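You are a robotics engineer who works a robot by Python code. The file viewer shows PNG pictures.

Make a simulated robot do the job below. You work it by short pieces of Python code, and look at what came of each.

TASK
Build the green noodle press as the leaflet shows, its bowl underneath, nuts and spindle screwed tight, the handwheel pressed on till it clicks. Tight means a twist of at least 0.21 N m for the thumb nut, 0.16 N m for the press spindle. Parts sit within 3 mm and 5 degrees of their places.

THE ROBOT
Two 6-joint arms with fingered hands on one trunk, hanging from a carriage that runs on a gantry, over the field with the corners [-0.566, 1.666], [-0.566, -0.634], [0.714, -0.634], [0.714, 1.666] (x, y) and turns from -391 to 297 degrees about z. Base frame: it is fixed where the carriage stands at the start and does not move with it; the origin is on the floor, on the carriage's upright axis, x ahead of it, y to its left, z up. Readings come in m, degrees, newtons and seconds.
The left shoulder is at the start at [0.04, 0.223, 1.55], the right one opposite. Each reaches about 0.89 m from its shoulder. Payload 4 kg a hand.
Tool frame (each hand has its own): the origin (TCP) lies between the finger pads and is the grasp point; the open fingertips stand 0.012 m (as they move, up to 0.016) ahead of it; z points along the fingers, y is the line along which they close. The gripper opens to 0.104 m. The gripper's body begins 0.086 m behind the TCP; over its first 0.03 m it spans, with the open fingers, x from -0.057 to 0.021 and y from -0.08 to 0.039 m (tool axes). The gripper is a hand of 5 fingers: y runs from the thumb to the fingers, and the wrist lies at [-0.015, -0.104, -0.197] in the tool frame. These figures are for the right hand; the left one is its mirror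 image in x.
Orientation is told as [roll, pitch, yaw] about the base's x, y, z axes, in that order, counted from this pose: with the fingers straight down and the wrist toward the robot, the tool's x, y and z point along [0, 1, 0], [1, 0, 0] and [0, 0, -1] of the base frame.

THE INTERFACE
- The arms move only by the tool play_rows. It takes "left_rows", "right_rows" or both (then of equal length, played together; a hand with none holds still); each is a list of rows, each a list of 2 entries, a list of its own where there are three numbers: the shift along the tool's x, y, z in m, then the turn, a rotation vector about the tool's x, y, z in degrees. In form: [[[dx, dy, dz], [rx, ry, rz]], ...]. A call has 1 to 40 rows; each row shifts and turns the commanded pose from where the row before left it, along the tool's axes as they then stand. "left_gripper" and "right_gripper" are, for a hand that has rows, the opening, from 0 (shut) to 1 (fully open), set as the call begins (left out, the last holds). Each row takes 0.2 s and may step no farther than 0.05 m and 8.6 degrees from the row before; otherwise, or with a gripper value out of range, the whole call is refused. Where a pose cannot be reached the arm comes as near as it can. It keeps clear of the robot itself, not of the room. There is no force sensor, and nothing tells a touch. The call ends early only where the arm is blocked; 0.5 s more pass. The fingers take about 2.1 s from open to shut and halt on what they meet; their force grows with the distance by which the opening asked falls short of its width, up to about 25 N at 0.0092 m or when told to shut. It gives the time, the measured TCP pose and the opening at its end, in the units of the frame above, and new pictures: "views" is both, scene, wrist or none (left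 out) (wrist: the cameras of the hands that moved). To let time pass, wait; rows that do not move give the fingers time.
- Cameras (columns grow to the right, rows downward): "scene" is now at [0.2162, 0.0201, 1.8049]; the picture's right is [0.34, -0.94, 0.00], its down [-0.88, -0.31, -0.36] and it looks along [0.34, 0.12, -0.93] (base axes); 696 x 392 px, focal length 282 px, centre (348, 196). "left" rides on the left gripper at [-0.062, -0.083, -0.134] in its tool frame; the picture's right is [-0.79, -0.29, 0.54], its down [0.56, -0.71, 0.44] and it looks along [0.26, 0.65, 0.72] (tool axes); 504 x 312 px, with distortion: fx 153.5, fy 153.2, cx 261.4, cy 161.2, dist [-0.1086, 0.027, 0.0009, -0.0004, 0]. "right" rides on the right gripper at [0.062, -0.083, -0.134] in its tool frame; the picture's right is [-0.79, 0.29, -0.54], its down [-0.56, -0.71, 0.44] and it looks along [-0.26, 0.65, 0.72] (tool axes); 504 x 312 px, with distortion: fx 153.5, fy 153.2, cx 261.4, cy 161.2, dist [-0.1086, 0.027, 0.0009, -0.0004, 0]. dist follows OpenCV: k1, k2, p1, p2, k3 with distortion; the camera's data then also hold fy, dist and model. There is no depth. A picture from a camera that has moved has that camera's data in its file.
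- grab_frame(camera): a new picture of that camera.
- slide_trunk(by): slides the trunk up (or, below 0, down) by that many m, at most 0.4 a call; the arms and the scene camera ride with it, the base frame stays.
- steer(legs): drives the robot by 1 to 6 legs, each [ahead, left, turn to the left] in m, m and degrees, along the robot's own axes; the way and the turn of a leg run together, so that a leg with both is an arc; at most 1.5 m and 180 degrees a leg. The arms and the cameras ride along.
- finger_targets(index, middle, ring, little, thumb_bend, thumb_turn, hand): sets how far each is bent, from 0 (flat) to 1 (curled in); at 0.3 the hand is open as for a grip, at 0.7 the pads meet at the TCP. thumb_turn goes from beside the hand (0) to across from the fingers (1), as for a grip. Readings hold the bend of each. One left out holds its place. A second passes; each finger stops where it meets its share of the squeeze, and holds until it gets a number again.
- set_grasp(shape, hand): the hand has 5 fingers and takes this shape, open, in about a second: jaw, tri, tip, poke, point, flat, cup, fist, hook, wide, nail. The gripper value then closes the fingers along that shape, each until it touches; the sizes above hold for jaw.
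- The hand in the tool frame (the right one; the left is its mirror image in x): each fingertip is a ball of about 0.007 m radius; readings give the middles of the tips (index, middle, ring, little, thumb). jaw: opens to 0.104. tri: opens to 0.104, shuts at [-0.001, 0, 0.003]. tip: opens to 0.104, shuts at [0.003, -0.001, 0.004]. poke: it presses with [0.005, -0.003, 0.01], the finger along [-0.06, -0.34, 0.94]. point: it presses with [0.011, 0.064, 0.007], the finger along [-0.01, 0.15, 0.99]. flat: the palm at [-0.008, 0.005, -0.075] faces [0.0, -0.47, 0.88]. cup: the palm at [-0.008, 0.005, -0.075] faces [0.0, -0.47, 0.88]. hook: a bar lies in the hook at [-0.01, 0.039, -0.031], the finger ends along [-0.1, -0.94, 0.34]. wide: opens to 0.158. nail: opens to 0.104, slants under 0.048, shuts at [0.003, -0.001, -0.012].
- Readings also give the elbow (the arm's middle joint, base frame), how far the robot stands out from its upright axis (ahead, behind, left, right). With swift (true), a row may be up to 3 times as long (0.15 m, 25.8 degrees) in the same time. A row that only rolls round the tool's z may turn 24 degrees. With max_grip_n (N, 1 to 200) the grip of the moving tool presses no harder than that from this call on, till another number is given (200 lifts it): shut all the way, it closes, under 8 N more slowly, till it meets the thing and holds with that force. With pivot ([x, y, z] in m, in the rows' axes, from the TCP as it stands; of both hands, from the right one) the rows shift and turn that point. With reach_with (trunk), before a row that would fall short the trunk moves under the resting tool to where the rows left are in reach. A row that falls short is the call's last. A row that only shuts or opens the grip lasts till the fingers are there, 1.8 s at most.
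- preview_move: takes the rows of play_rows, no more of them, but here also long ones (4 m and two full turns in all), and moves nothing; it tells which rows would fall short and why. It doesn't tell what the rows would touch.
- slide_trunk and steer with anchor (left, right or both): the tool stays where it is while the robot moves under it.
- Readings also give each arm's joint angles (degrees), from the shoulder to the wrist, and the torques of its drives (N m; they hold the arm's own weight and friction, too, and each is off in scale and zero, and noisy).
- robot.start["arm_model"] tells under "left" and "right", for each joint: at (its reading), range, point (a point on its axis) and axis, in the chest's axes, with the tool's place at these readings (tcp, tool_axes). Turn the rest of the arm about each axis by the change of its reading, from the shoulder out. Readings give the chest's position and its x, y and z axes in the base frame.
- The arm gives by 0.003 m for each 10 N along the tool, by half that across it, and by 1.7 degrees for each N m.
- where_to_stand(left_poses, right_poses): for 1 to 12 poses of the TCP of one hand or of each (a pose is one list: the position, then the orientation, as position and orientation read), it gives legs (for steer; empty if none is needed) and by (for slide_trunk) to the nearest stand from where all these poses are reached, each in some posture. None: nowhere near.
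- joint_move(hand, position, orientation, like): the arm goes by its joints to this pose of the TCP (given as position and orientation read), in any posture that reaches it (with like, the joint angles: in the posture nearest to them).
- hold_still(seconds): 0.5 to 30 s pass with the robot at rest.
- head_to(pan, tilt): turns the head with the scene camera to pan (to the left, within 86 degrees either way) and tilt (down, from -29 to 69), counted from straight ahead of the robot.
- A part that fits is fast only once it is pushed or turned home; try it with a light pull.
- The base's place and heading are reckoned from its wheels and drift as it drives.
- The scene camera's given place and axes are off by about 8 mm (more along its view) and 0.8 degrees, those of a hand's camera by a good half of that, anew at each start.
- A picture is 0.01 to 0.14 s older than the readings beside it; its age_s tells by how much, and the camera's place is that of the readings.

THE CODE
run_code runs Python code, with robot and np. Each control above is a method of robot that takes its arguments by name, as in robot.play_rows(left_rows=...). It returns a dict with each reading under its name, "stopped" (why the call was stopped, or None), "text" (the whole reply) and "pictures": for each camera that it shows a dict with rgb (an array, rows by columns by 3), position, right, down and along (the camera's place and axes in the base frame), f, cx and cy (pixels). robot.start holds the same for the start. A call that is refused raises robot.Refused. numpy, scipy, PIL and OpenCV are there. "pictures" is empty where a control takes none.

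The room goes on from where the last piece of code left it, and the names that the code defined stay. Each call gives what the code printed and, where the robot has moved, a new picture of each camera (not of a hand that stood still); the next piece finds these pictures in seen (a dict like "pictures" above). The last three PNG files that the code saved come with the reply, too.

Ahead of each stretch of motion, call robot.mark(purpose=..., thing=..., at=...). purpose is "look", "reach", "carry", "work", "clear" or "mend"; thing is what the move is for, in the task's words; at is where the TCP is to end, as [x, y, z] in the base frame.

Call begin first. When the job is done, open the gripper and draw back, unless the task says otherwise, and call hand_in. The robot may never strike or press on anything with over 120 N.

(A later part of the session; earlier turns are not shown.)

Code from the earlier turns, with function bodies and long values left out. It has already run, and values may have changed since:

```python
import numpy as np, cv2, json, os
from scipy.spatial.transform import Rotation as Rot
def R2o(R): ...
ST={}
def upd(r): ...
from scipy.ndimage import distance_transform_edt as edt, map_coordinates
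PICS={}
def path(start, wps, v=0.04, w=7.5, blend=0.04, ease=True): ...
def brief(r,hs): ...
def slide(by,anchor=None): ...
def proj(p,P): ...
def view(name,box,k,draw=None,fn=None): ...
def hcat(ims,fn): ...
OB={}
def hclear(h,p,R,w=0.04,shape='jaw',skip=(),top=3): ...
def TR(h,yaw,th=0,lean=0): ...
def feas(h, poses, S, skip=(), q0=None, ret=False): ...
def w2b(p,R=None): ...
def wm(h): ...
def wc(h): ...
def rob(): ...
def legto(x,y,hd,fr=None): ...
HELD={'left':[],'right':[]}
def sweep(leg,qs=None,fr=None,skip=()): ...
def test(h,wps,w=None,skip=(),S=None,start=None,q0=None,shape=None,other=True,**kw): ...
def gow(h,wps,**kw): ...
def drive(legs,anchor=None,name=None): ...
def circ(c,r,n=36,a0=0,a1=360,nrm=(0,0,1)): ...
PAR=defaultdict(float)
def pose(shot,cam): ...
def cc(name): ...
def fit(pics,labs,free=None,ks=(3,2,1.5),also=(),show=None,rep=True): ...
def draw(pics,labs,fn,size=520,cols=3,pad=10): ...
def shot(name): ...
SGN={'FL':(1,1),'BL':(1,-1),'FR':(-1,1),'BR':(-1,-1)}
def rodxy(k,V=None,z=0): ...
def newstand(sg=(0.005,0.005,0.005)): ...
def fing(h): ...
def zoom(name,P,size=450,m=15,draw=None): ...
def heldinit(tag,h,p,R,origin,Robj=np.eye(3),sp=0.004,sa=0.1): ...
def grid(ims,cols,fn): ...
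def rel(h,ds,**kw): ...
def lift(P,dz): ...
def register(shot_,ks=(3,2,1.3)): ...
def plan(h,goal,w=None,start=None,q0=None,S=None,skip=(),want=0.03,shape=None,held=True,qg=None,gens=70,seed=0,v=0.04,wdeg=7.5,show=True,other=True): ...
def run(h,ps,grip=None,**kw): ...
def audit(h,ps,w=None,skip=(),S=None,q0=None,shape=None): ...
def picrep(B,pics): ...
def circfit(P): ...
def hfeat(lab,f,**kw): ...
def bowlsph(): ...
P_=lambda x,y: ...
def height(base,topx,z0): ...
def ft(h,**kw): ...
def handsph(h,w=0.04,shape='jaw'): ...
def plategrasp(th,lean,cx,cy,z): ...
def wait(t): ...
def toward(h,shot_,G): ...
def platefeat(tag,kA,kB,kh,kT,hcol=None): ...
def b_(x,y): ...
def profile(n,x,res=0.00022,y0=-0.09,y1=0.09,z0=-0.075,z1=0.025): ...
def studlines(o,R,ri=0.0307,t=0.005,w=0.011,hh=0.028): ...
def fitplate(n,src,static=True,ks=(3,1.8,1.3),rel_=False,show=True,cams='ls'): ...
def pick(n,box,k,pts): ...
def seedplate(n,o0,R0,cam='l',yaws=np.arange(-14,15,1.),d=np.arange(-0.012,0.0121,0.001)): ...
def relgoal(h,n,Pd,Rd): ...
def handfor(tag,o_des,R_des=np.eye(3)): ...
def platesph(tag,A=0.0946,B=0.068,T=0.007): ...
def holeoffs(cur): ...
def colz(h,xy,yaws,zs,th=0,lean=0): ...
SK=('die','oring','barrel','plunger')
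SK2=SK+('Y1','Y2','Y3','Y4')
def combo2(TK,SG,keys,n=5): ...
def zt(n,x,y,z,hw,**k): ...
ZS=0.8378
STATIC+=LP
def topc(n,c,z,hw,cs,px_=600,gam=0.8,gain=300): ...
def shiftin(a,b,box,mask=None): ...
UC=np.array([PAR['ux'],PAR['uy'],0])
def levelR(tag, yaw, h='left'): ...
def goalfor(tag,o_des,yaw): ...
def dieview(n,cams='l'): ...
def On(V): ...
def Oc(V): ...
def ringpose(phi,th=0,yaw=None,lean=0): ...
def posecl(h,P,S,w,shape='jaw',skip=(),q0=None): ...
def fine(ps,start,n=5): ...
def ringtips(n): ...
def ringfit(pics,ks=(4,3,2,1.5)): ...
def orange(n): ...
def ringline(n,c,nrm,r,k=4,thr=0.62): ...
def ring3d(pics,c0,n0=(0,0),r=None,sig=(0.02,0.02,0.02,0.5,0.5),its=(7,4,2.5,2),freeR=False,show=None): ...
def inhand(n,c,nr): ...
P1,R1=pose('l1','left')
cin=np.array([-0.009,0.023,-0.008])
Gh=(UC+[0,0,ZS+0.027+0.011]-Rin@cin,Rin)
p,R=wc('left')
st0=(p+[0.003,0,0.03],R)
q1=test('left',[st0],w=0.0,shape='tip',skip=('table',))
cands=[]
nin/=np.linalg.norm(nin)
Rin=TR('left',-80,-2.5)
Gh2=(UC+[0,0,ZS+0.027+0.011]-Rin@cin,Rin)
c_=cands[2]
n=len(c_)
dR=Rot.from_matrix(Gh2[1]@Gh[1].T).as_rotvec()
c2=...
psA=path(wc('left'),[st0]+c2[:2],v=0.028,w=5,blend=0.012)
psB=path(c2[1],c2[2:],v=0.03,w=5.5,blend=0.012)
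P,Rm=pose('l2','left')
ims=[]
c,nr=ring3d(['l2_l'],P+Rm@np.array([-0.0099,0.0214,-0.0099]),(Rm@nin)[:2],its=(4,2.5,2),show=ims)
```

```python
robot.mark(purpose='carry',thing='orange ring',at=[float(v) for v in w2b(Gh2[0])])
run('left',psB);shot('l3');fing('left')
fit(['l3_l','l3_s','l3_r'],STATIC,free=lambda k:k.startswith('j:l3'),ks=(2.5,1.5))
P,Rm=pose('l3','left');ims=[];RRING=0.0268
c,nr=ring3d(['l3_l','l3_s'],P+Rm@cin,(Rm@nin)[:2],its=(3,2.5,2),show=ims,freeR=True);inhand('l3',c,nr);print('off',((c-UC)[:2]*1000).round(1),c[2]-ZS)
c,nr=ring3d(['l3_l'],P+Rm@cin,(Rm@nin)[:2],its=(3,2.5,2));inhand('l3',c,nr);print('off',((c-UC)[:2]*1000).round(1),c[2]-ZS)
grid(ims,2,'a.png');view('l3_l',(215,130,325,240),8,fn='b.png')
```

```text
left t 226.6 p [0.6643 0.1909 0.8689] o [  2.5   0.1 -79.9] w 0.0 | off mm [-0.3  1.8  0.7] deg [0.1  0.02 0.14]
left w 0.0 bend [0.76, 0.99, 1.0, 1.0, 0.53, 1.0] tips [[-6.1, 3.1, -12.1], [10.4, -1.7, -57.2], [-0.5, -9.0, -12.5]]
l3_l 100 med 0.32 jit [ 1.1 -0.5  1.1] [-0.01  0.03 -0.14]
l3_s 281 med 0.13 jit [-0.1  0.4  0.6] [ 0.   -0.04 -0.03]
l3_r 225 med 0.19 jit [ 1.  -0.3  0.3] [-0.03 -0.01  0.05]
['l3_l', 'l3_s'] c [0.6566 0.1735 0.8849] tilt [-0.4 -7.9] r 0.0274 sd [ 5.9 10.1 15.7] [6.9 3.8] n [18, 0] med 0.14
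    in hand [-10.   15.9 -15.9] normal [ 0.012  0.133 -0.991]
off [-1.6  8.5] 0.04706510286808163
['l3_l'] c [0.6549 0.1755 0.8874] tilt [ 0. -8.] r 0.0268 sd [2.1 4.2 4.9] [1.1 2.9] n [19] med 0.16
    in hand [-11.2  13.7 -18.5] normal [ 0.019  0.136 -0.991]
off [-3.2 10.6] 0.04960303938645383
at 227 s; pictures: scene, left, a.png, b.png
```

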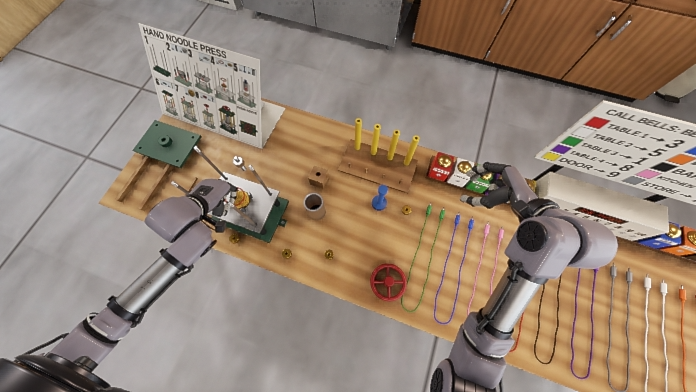

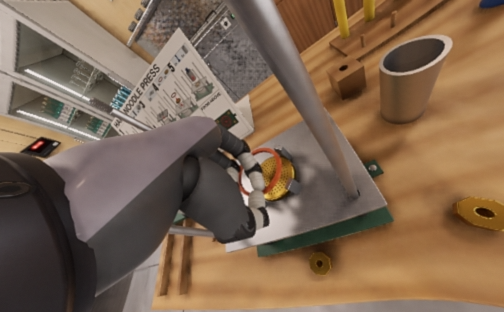

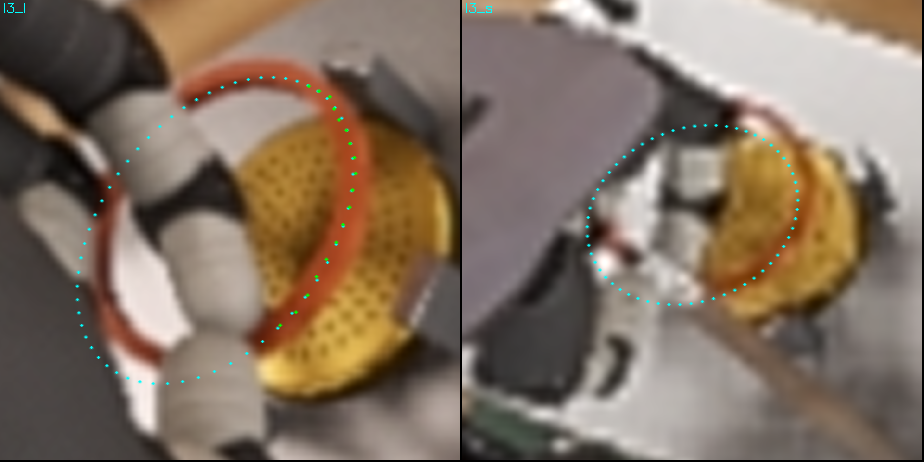

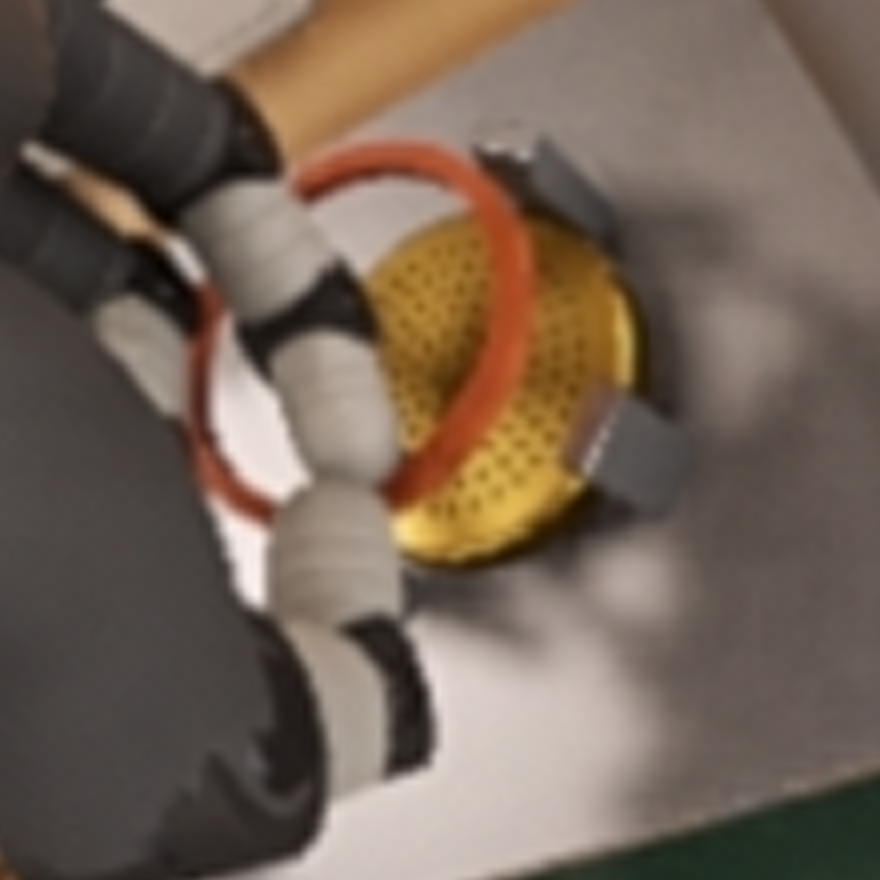

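```python
def orange(n):
    p=PICS[n]
    if 'org2' not in p:
        a=cv2.GaussianBlur(p['rgb'].astype(np.float32),(0,0),0.5)+4
        p['org2']=np.log(a[...,0]/a[...,1])-0.2*np.log(a[...,1]/a[...,2])
    return p['org2']
def ringline(n,c,nrm,r,k=4,thr=None):
    cam=cc(n);P,T,O=circ(c,r,60,nrm=nrm);uv=proj(cam,P);t=proj(cam,P+T*2e-4)-uv;t/=np.linalg.norm(t,axis=1)[:,None];nr=np.stack([t[:,1],-t[:,0]],1)
    ts=np.arange(-k-6,k+6.01,0.25);X=uv[:,None]+ts[None,:,None]*nr[:,None];v=map_coordinates(orange(n),[X[...,1],X[...,0]],order=1)
    out=[];thr=0.5 if cam['cam']!='scene' else 0.25
    for j in range(len(uv)):
        vv=v[j];m=np.abs(ts)<=k;i=np.where(m)[0][vv[m].argmax()]
        if vv[i]<thr: continue
        la=(vv[i]+vv[max(0,i-24):i+1].min())/2;lb=(vv[i]+vv[i:i+25].min())/2;a=b=i
        if vv[i]-la<0.08 or vv[i]-lb<0.08: continue
        while a>0 and vv[a]>la: a-=1
        while b<len(ts)-1 and vv[b]>lb: b+=1
        out.append((j,uv[j]+nr[j]*(ts[a]+ts[b])/2,nr[j]))
    return out
ims=[];RRING=0.0268
c,nr=ring3d(['l3_l','l3_s'],P+Rm@cin,(Rm@nin)[:2],its=(3,2.5,2),show=ims,freeR=True);inhand('l3',c,nr);print('off',((c-UC)[:2]*1000).round(1),c[2]-ZS)
c1,nr1=ring3d(['l3_l'],P+Rm@cin,(Rm@nin)[:2],its=(3,2.5,2));inhand('l3',c1,nr1);print('off',((c1-UC)[:2]*1000).round(1),c1[2]-ZS)
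P2,R2=pose('l2','left');c2_,nr2=ring3d(['l2_l','l2_s'],P2+R2@cin,(R2@nin)[:2],its=(3,2.5,2),show=ims,freeR=True);inhand('l2',c2_,nr2)
grid(ims,4,'a.png')
```

```text
['l3_l', 'l3_s'] c [0.6585 0.1673 0.8777] tilt [-1.8 -2.1] r 0.0264 sd [0.7 0.8 1. ] [0.6 0.5] n [40, 21] med 0.17
    in hand [-9.5 22.4 -8.7] normal [ 0.006  0.03  -1.   ]
off [0.4 2.4] 0.039902615593301105
['l3_l'] c [0.6597 0.1659 0.8758] tilt [-1.8 -2. ] r 0.0268 sd [0.3 0.4 0.5] [0.6 0.5] n [40] med 0.13
    in hand [-8.7 24.  -6.7] normal [ 0.005  0.027 -1.   ]
off [1.5 0.9] 0.037954833694406886
['l2_l', 'l2_s'] c [0.8117 0.1577 0.8294] tilt [3.5 0.6] r 0.0266 sd [0.2 0.4 0.5] [0.5 0.5] n [45, 36] med 0.17
    in hand [-8.6 23.5 -7.4] normal [ 0.036  0.006 -0.999]
at 227 s; pictures: a.png
```

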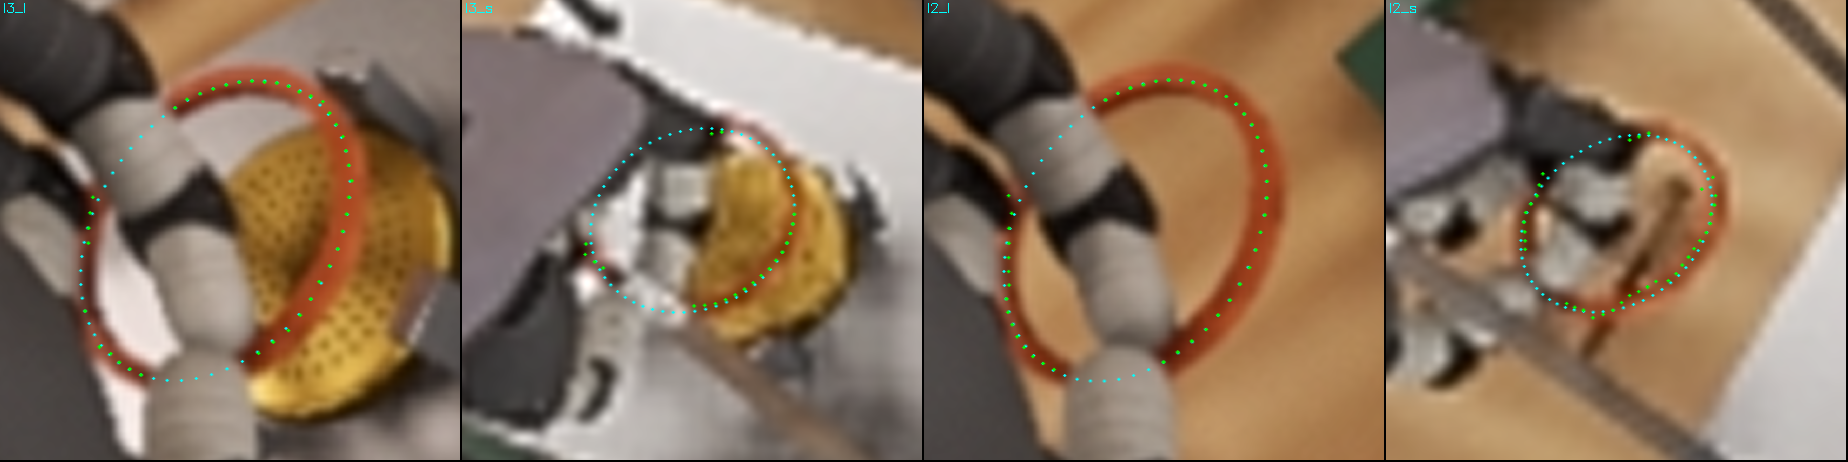

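```python
robot.mark(purpose='carry',thing='orange ring',at=[float(v) for v in w2b(wc('left')[0]+[0,-0.002,-0.027])])
rel('left',[[-0.0004,-0.002,-0.005],[-0.0004,-0.002,-0.0245]],v=0.005,blend=0.002)
shot('l4');fing('left')
fit(['l4_l','l4_s','l4_r'],STATIC,free=lambda k:k.startswith('j:l4'),ks=(2.5,1.5))
P,Rm=pose('l4','left');ims=[]
c1,nr1=ring3d(['l4_l'],P+Rm@cin,(Rm@nin)[:2],its=(3,2.5,2),show=ims);inhand('l4',c1,nr1);print('off',((c1-UC)[:2]*1000).round(1),c1[2]-ZS)
grid([view('l4_l',(215,130,325,240),7),zoom('l4_s',circ(c1,0.045,12)[0],size=770,m=4)],2,'b.png')
```

```text
left t 228.1 p [0.6641 0.1876 0.8448] o [  2.5   0.1 -80. ] w 0.0 | off mm [-0.1  0.5  1.1] deg [0.1  0.02 0.04]
left w 0.0 bend [0.76, 0.99, 1.0, 1.0, 0.53, 1.0] tips [[-6.1, 3.1, -12.1], [10.4, -1.7, -57.2], [-0.5, -9.0, -12.5]]
l4_l 85 med 0.39 jit [ 1.  -0.1  0.7] [ 0.04 -0.06 -0.12]
l4_s 285 med 0.12 jit [-0.2  0.3  0.6] [ 0.01 -0.03 -0.01]
l4_r 225 med 0.18 jit [ 0.9 -0.4  0.3] [-0.04  0.    0.05]
['l4_l'] c [0.6571 0.1639 0.8589] tilt [1.2 8.7] r 0.0268 sd [0.6 0.7 0.8] [1.6 0.9] n [35] med 0.40
    in hand [ -9.7  21.9 -13.8] normal [ 0.091 -0.147 -0.985]
off [-1.1 -1. ] 0.021129159188226
at 228 s; pictures: scene, left, b.png
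```

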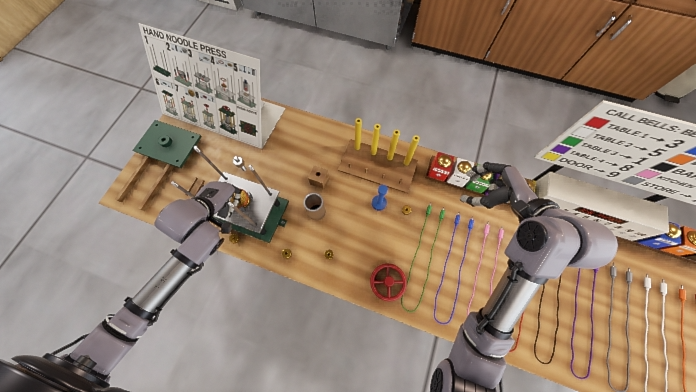

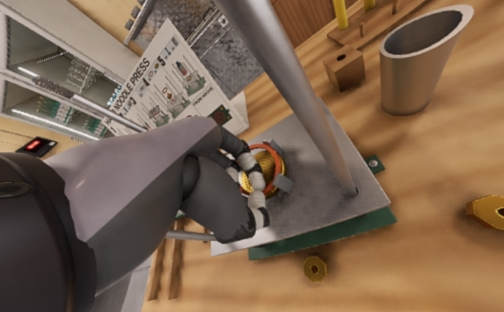

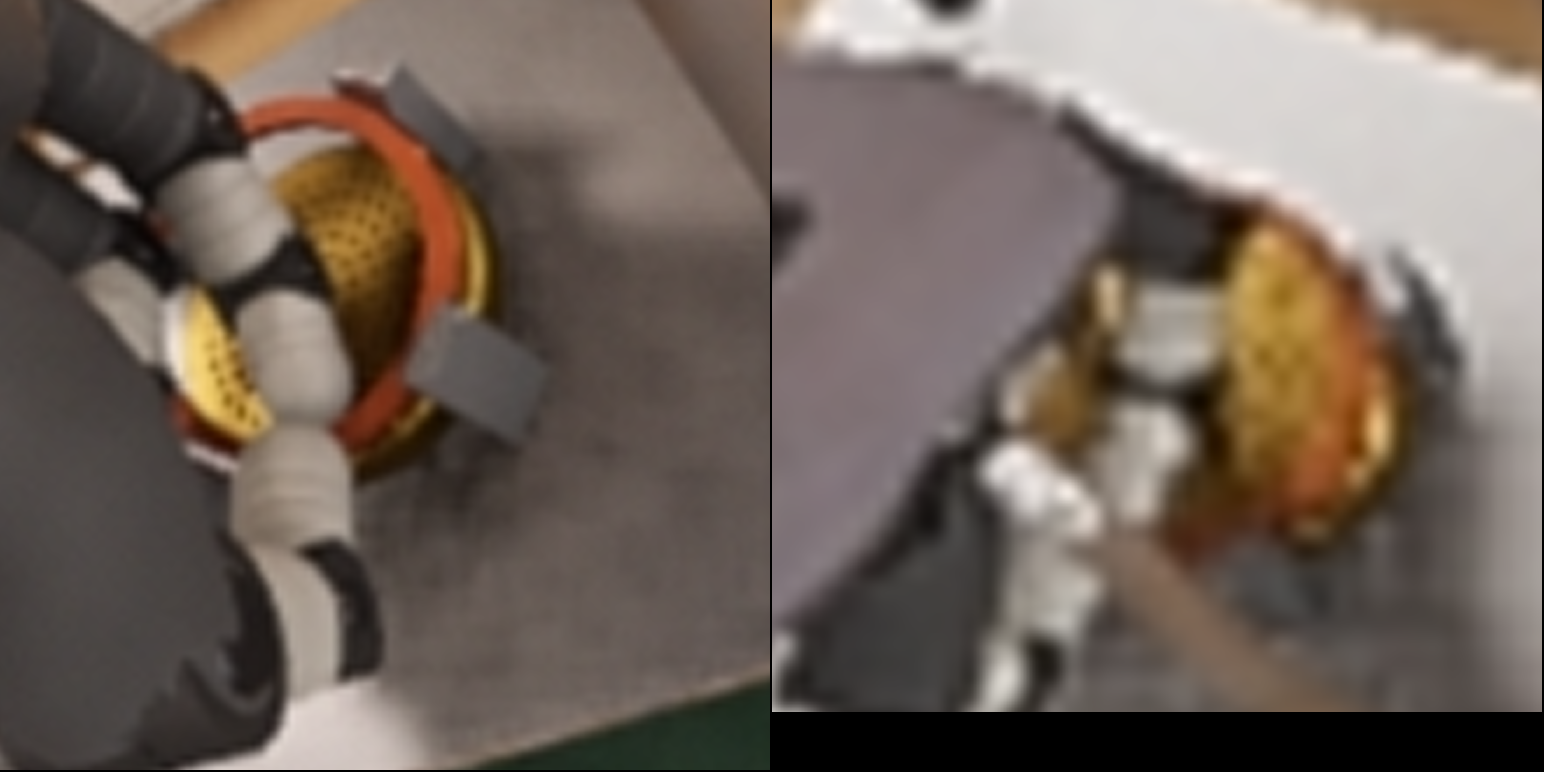

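```python
rel('left',[[0.0012,0.0014,0],[0.0012,0.0014,-0.0035]],v=0.002,blend=0.0005)
shot('l5');print(ST['left_joint torques'],PICS['l4_l']['st']['left_joint torques'])
robot.mark(purpose='clear',thing='orange ring',at=[float(v) for v in w2b(wc('left')[0]+[0,0,0.04])])
r=robot.play_rows(left_rows=[[[0,0,0],[0,0,0]]],left_gripper=0.13,max_grip_n=200);upd(r);brief(r,['left'])
shot('l6');fing('left')
grid([view(n,(215,130,325,240),5.5) for n in('l4_l','l5_l','l6_l')]+[zoom(n,circ(c1,0.045,12)[0],size=605,m=4) for n in('l4_s','l5_s','l6_s')],3,'b.png')
```

```text
left t 229.0 p [0.6639 0.1881 0.8431] o [  2.5  -0.1 -80.1] w 0.0 | off mm [-1.5 -0.4  2.9] deg [-0.1  -0.02 -0.06]
[1.3, 7.96, -0.5, 4.73, -0.74, 0.22, -0.03] [3.73, 8.34, -0.56, 6.27, -1.18, 0.7, -0.03]
left t 230.7 p [0.6647 0.1886 0.8419] o [  2.5  -0.1 -80.1] w 0.0189 | off mm [-0.7  0.1  1.7] deg [-0.1  -0.02 -0.06]
left w 0.0189 bend [0.72, 0.93, 0.95, 0.96, 0.5, 1.0] tips [[-7.1, 15.5, -13.0], [10.6, -3.5, -48.0], [-1.0, -15.3, -12.8]]
at 231 s; pictures: scene, left, b.png
```

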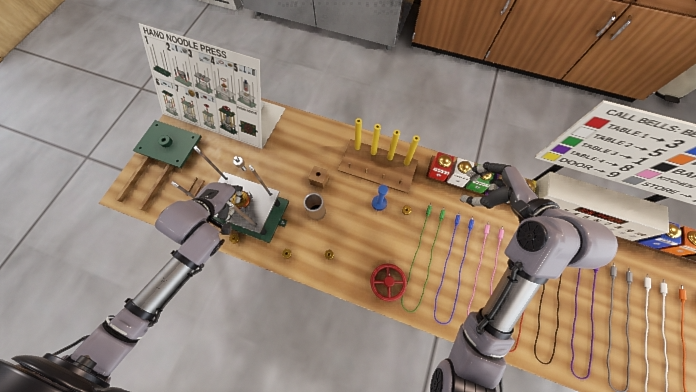

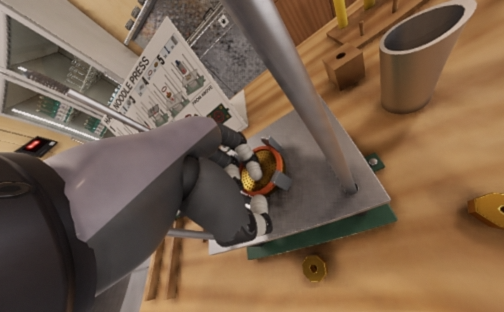

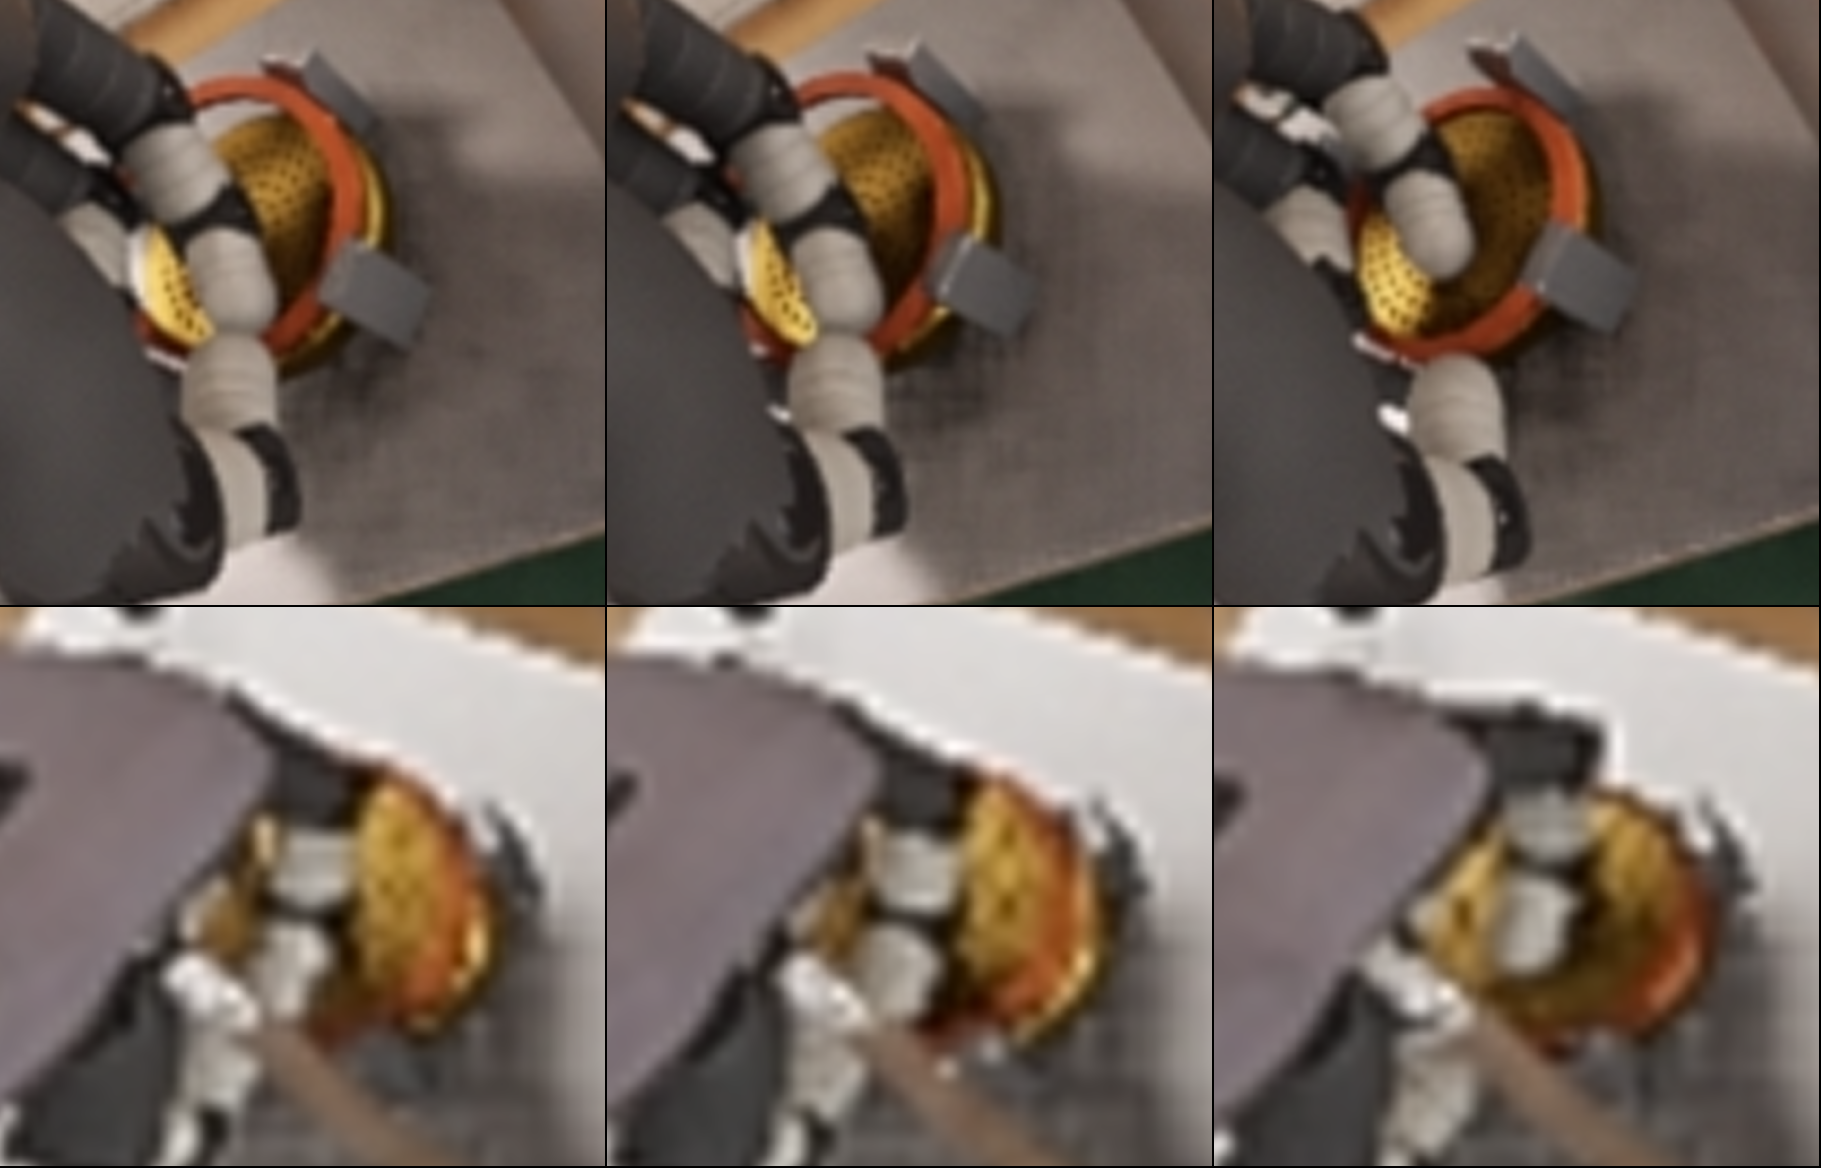

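```python
HELD['left']=[]
p,R=wc('left');wps=[(p+[0,0,0.02],R),(np.array([p[0]-0.003,p[1],0.922]),R)]
q=test('left',wps,w=0.02,shape='tip',skip=('die','splate','studFL','studFR','studBL','studBR'))
gow('left',wps,v=0.025)
shot('l7')
fit(['l7_l','l7_s','l7_r'],STATIC,free=lambda k:k.startswith('j:l7'),ks=(2.5,1.5))
cs2=[(0.0246,ZS+0.0125,(255,0,255)),(0.0294,ZS+0.0125,(0,255,0)),(0.029,ZS+0.001,(0,200,255))]
grid([topc(n,UC[:2],ZS+0.0125,0.045,cs2,px_=600) for n in('l7_l','l7_s','l7_r')],3,'a.png')
SB=np.array([0.19,0.62,-10,1.48]);fr=rob();fr[3]=1.48
leg=legto(*SB[:3]);print(leg);sweep(leg,fr=fr)
```

```text
left rows 4 err 0.0000 margin 19 jump 7 q5 -51 other 0.448 [-32.  48. 125.  12. -56.  44.] [(0.0145, 'rodFL', 'palm'), (0.023, 'rodFR', 'cam'), (0.039, 'bowl', 't0')]
left t 232.2 p [0.6599 0.1885 0.9224] o [  2.5   0.2 -80. ] w 0.0148 | off mm [-2.5  0.   0.4] deg [0.2  0.03 0.04]
l7_l 122 med 0.21 jit [ 2.5 -0.3  0.8] [-0.04 -0.05 -0.11]
l7_s 276 med 0.12 jit [0.  0.3 0.6] [ 0.01 -0.04 -0.02]
l7_r 221 med 0.18 jit [ 0.9 -0.3  0.4] [-0.02 -0.    0.05]
[-0.0933047256055293, 0.017966226649265806, 79.8]
sweep left [(0.0315, 'rodFL', 'd0'), (0.0653, 'rodFR', 't4'), (0.0716, 'rodBL', 'f2')]
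sweep right [(0.1337, 'rodFR', 'f3'), (0.1346, 'rodBR', 'f3'), (0.1544, 'rodFL', 't1')]
at 232 s; pictures: scene, left, a.png
```

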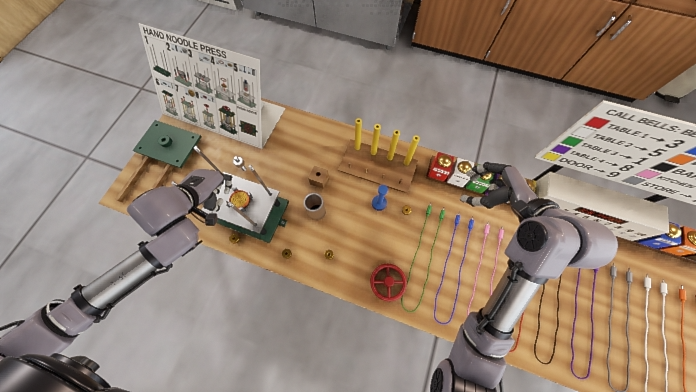

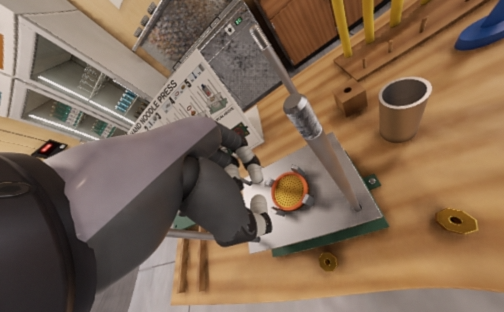

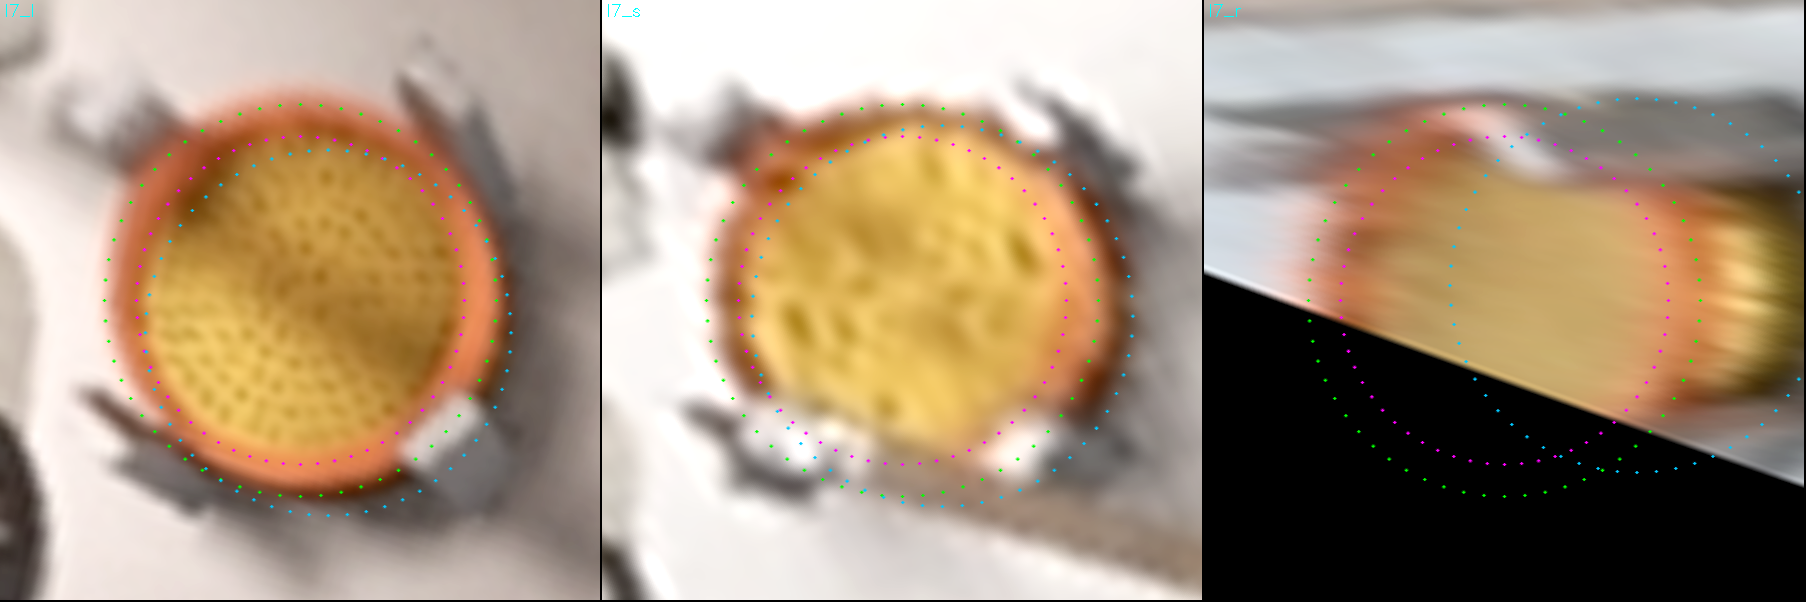

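```python
OB['die']=('c',UC[0],UC[1],0.0295,ZS,ZS+0.0125)
robot.mark(purpose='clear',thing='orange ring',at=[float(v) for v in w2b(wc('left')[0]+[0,0,0.119])])
slide(0.119)
sweep(legto(*SB[:3]))
robot.mark(purpose='reach',thing='barrel',at=[float(v) for v in w2b(np.array([PAR['Rx'],PAR['Ry'],0.812]))])
r=drive([legto(*SB[:3])]);newstand()
shot('m0');register('m0');print(wm('right')[0],R2o(wm('right')[1]),wm('left')[0])
```

```text
left t 234.3 p [0.6604 0.1892 1.0398] o [  2.5   0.2 -80.1] w 0.0148 | off mm [0. 0. 0.] deg [0. 0. 0.]
right t 234.3 p [0.0925 0.0073 1.1693] o [ 40.    0.2 -94.6] w 0.0446 | off mm [0. 0. 0.] deg [0. 0. 0.]
chest [0.2342, 0.5418, 1.4813]
sweep left [(0.0308, 'rodFL', 'd0'), (0.0663, 'rodFR', 't4'), (0.0716, 'rodBL', 'f2')]
sweep right [(0.1343, 'rodFR', 'f3'), (0.1352, 'rodBR', 'f3'), (0.155, 'rodFL', 't1')]
left t 238.1 p [0.6206 0.9691 1.0402] o [ 2.5  0.1 -1. ] w 0.0148 | off mm [0. 0. 0.] deg [0. 0. 0.]
right t 238.1 p [0.6901 0.377  1.1692] o [ 40.    0.2 -15.6] w 0.0446 | off mm [0. 0. 0.] deg [0. 0. 0.]
robot [0.1922, 0.6165, -10.7] stand 10 []
m0_s 157 med 0.11 jit [ 0.  -0.1 -0.4] [ 0.01  0.01 -0.  ]
m0_r 22 med 0.21 jit [-0.   0.3 -0. ] [ 0.02 -0.01 -0.  ]
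stand 10 [ 0.4 -0.7] -0.013
[0.6905 0.3763 1.1692] [ 40.       0.2    -15.6127] [0.6211 0.9685 1.0402]
at 238 s; pictures: scene, right, left
```

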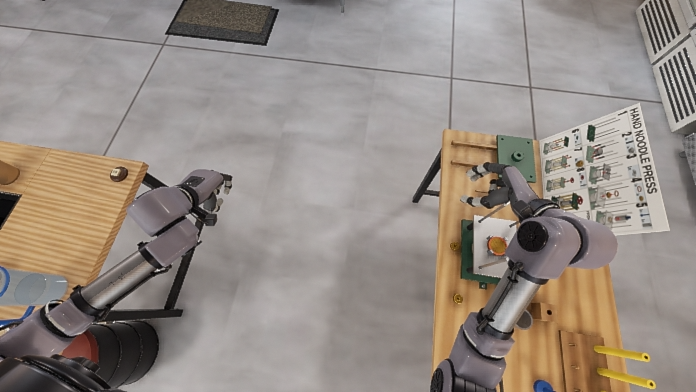

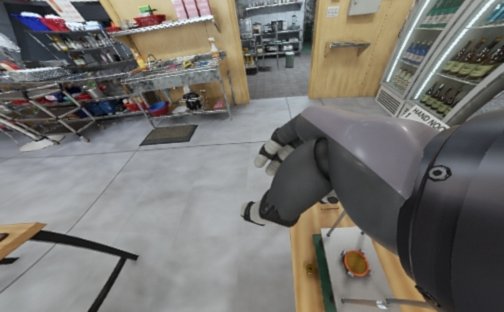

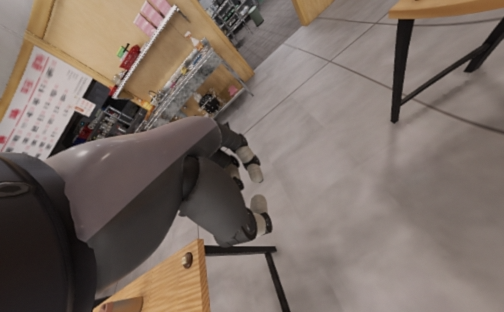

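```python
print({k:v for k,v in ST.items() if 'head' in k or 'elbow' in k})
S=rob()[None]
def scan(h,xy,zs,yaws,skip,th=0,S=None):
    S=rob()[None] if S is None else np.array(S)[None]
    return {y:int(feas(h,[(np.array([xy[0],xy[1],z]),TR(h,y,th)) for z in zs],S,skip)[0]) for y in yaws}
YW=list(range(-135,61,15))
print('bar',scan('right',(PAR['Rx'],PAR['Ry']),[0.97,0.827],YW,SK))
print('top',scan('right',UC,[1.06,0.935],YW,SK))
print('plu',scan('right',(0.271,-0.001),[0.97,0.853],YW,SK))
print('topP',scan('right',UC,[1.09,0.96],YW,SK))
for k in('Y1','Y2','Y3','Y4'): print(k,scan('right',(PAR[k+'x'],PAR[k+'y']),[0.95,0.893],YW,SK2))
for k in SGN: print(k,scan('right',rodxy(k),[1.18,1.08,0.985],YW,SK2))
print(OB['plunger'],OB['barrel'],OB['pins'],OB['rack'])
```

```text
{'left_elbow': [0.2267, 1.0999, 1.2695], 'right_elbow': [0.3016, 0.3807, 1.1543], 'robot x, y, heading': [0.1922, 0.6165, -10.7], 'head pan, tilt': [19.7, 68.8]}
bar {-135: 3, -120: 10, -105: 19, -90: 28, -75: 36, -60: 35, -45: 26, -30: 21, -15: 21, 0: 24, 15: 26, 30: 34, 45: 39, 60: 30}
top {-135: 0, -120: 6, -105: 13, -90: 20, -75: 22, -60: 24, -45: 26, -30: 30, -15: 33, 0: 37, 15: 37, 30: 33, 45: 26, 60: 18}
plu {-135: 19, -120: 24, -105: 15, -90: 4, -75: -1, -60: -1, -45: -1, -30: -1, -15: -1, 0: -1, 15: -1, 30: -1, 45: 0, 60: 21}
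topP {-135: -1, -120: 3, -105: 9, -90: 16, -75: 22, -60: 24, -45: 27, -30: 30, -15: 33, 0: 34, 15: 34, 30: 30, 45: 24, 60: 15}
Y1 {-135: -1, -120: -1, -105: 10, -90: 19, -75: 23, -60: 20, -45: 19, -30: 10, -15: -1, 0: -1, 15: -1, 30: -1, 45: -1, 60: -1}
Y2 {-135: -4, -120: 17, -105: 26, -90: 30, -75: 25, -60: 17, -45: 13, -30: 15, -15: -1, 0: -1, 15: -1, 30: -1, 45: -1, 60: -1}
Y3 {-135: 19, -120: 29, -105: 34, -90: 31, -75: 19, -60: 9, -45: 1, -30: 9, -15: -1, 0: -1, 15: -1, 30: -1, 45: -1, 60: -1}
Y4 {-135: 29, -120: 34, -105: 25, -90: 18, -75: 11, -60: -6, -45: -16, -30: -36, -15: -58, 0: -1, 15: -1, 30: -1, 45: -1, 60: -1}
FL {-135: -1, -120: -1, -105: 4, -90: 10, -75: 13, -60: 15, -45: 17, -30: 21, -15: 22, 0: 21, 15: 20, 30: 17, 45: 13, 60: 7}
BL {-135: -1, -120: -1, -105: -7, -90: 14, -75: 19, -60: 22, -45: 25, -30: 26, -15: 27, 0: 27, 15: 26, 30: 22, 45: -1, 60: -1}
FR {-135: -1, -120: -1, -105: -1, -90: 2, -75: 7, -60: 9, -45: 10, -30: 10, -15: 12, 0: 12, 15: 14, 30: 18, 45: 23, 60: 15}
BR {-135: -1, -120: -1, -105: -1, -90: 0, -75: 4, -60: 8, -45: 13, -30: 21, -15: 21, 0: 23, 15: 26, 30: 32, 45: 30, 60: 17}
('c', 0.271, -0.001, 0.024, 0.7425, 0.865) ('c', np.float64(0.4547847747912949), np.float64(0.09245542575606608), 0.0295, 0.7425, 0.836) ('b', array([ 0.323, -0.1  ,  0.753]), [0.095, 0.003, 0.018]) ('b', array([ 0.323, -0.14 ,  0.741]), [0.128, 0.066, 0.004])
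at 238 s; pictures: none, as the robot has not moved
```

```python
Rb=TR('right',-60);Bc=np.array([PAR['Rx'],PAR['Ry'],PAR['Rz']])
Hb=(Bc+[0,0,0.028],Rb)
ps=plan('right',lift(Hb,0.03),w=0.076,want=0.04,gens=30);ps=ps[:-1]+path(ps[-2],[lift(Hb,0.02),Hb],v=0.025)
audit('right',fine(ps,wc('right'),2),w=0.076)
robot.mark(purpose='reach',thing='barrel',at=[float(v) for v in w2b(Bc-[0,0,0.008])])
run('right',ps,grip=0.73,max_grip_n=25)
shot('m1');fing('right')
fit(['m1_r','m1_s'],STATIC,free=lambda k:k.startswith('j:m1'),ks=(2.5,1.5))
draw(['m1_r','m1_s'],['barrel.i','barrel.o'],'a.png',size=700,pad=30)
```

```text
right plan rows 14 len 0.48 (direct 0.46) minclear 0.040 lack -0.000 margin 15 q5 -55 q [-17.  20.  93. -15. -55.  65.]
right rows 32 err 0.0000 margin 15 jump 4 q5 -50 [-15.  18.  86. -17. -50.  66.] [(0.0216, 'barrel', 't1'), (0.0396, 'rodFR', 't0'), (0.0438, 'rodBR', 'd0')]
right t 242.4 p [0.4547 0.0939 0.8623] o [  0.3   0.  -59.7] w 0.075 | off mm [ 0.8  0.5 -1.3] deg [ 0.15 -0.26  0.29]
right w 0.075 bend [0.41, 0.41, 0.95, 0.96, 0.42, 0.99] tips [[10.9, 45.5, 3.8], [-10.6, 45.1, 4.1], [-0.2, -45.8, 2.7]]
m1_r 73 med 0.28 jit [0.2 0.7 0.6] [-0.04  0.02  0.08]
m1_s 203 med 0.10 jit [-0.1 -0.1 -0.4] [ 0.    0.01 -0.  ]
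at 242 s; pictures: scene, right, a.png
```

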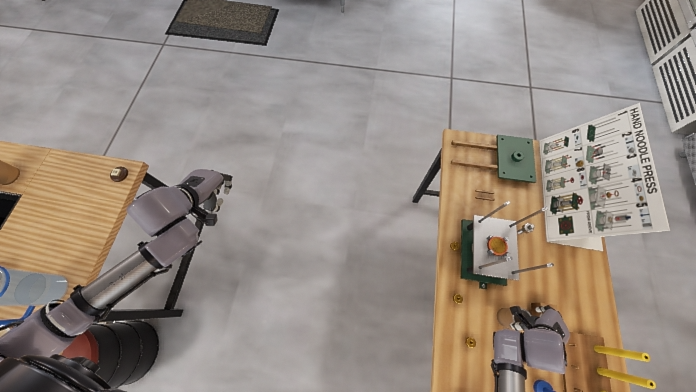

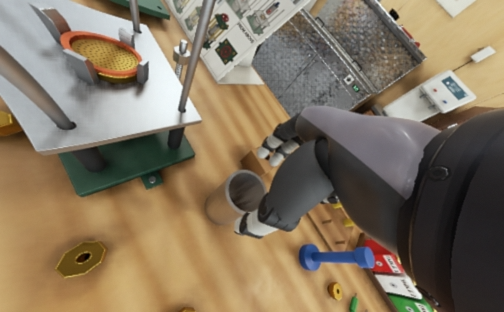

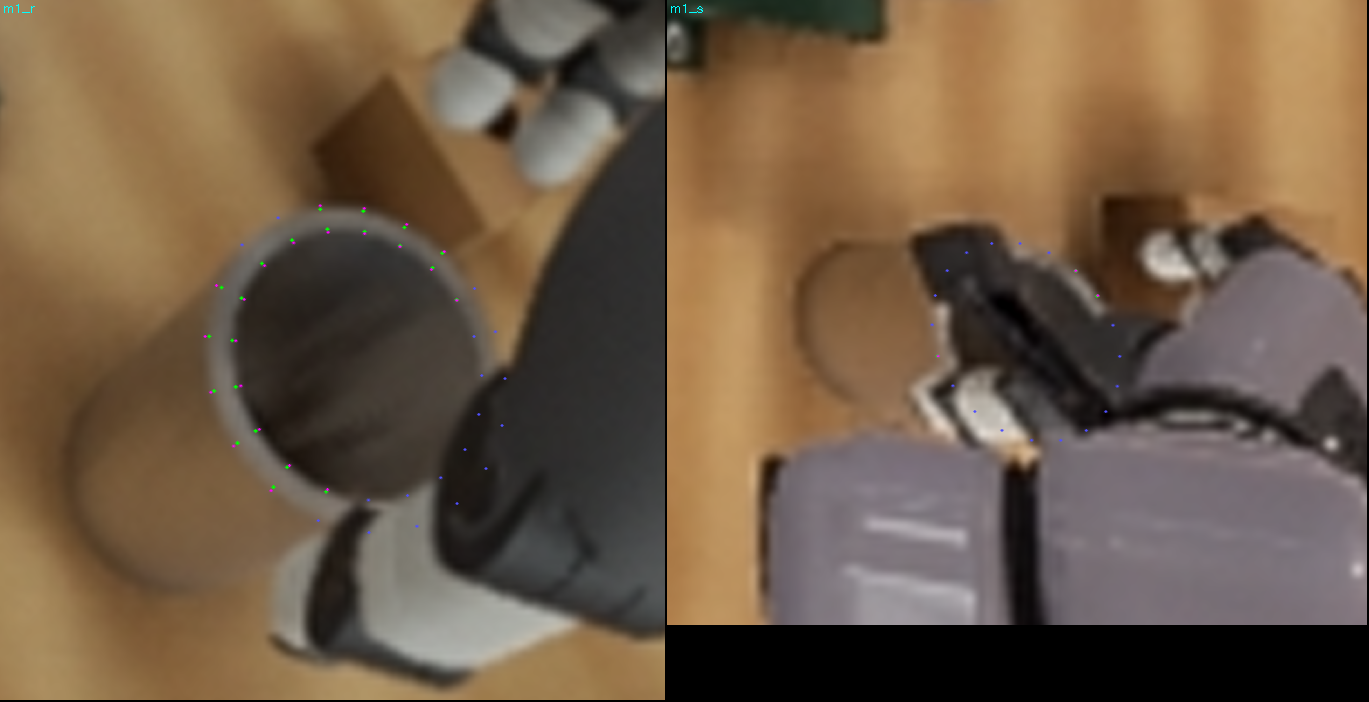

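```python
G=relgoal('right','m1',Bc-[0,0,0.008]+Rb@np.array([0,0.0005,0]),Rb)
gow('right',[G],v=0.014)
r=robot.play_rows(right_rows=[[[0,0,0],[0,0,0]]],right_gripper=0.44,max_grip_n=22);upd(r);brief(r,['right']);fing('right')
shot('m2')
for k in('barrel.i','barrel.o'): STATIC.remove(k)
OB.pop('barrel')
robot.mark(purpose='carry',thing='barrel',at=[float(v) for v in w2b(UC+[0,0,0.937])])
rel('right',[[0,0,0.016]],v=0.008)
shot('m3');fing('right')
hcat([view(n,(190,130,310,250),7) for n in('m2_r','m3_r')],'a.png')
```

```text
right t 243.6 p [0.4544 0.0922 0.8268] o [ -0.1   0.3 -60.3] w 0.075 | off mm [ 0.7  0.6 -1. ] deg [ 0.25 -0.    0.04]
right t 244.9 p [0.4543 0.0924 0.8269] o [ -0.1   0.3 -60.2] w 0.0486 | off mm [ 0.6  0.8 -0.9] deg [ 0.25 -0.    0.14]
right w 0.0486 bend [0.5, 0.51, 0.99, 0.99, 0.52, 1.0] tips [[8.0, 33.2, 4.1], [-10.4, 32.0, 2.6], [-1.7, -33.0, 3.5]]
right t 246.3 p [0.4535 0.094  0.8447] o [ -0.1   0.3 -60.3] w 0.0495 | off mm [-0.2  2.4  0.9] deg [ 0.25 -0.    0.04]
right w 0.0495 bend [0.5, 0.5, 1.0, 1.0, 0.51, 1.0] tips [[9.1, 33.9, 4.1], [-9.8, 33.3, 3.8], [0.1, -33.1, 2.7]]
at 246 s; pictures: scene, right, a.png
```

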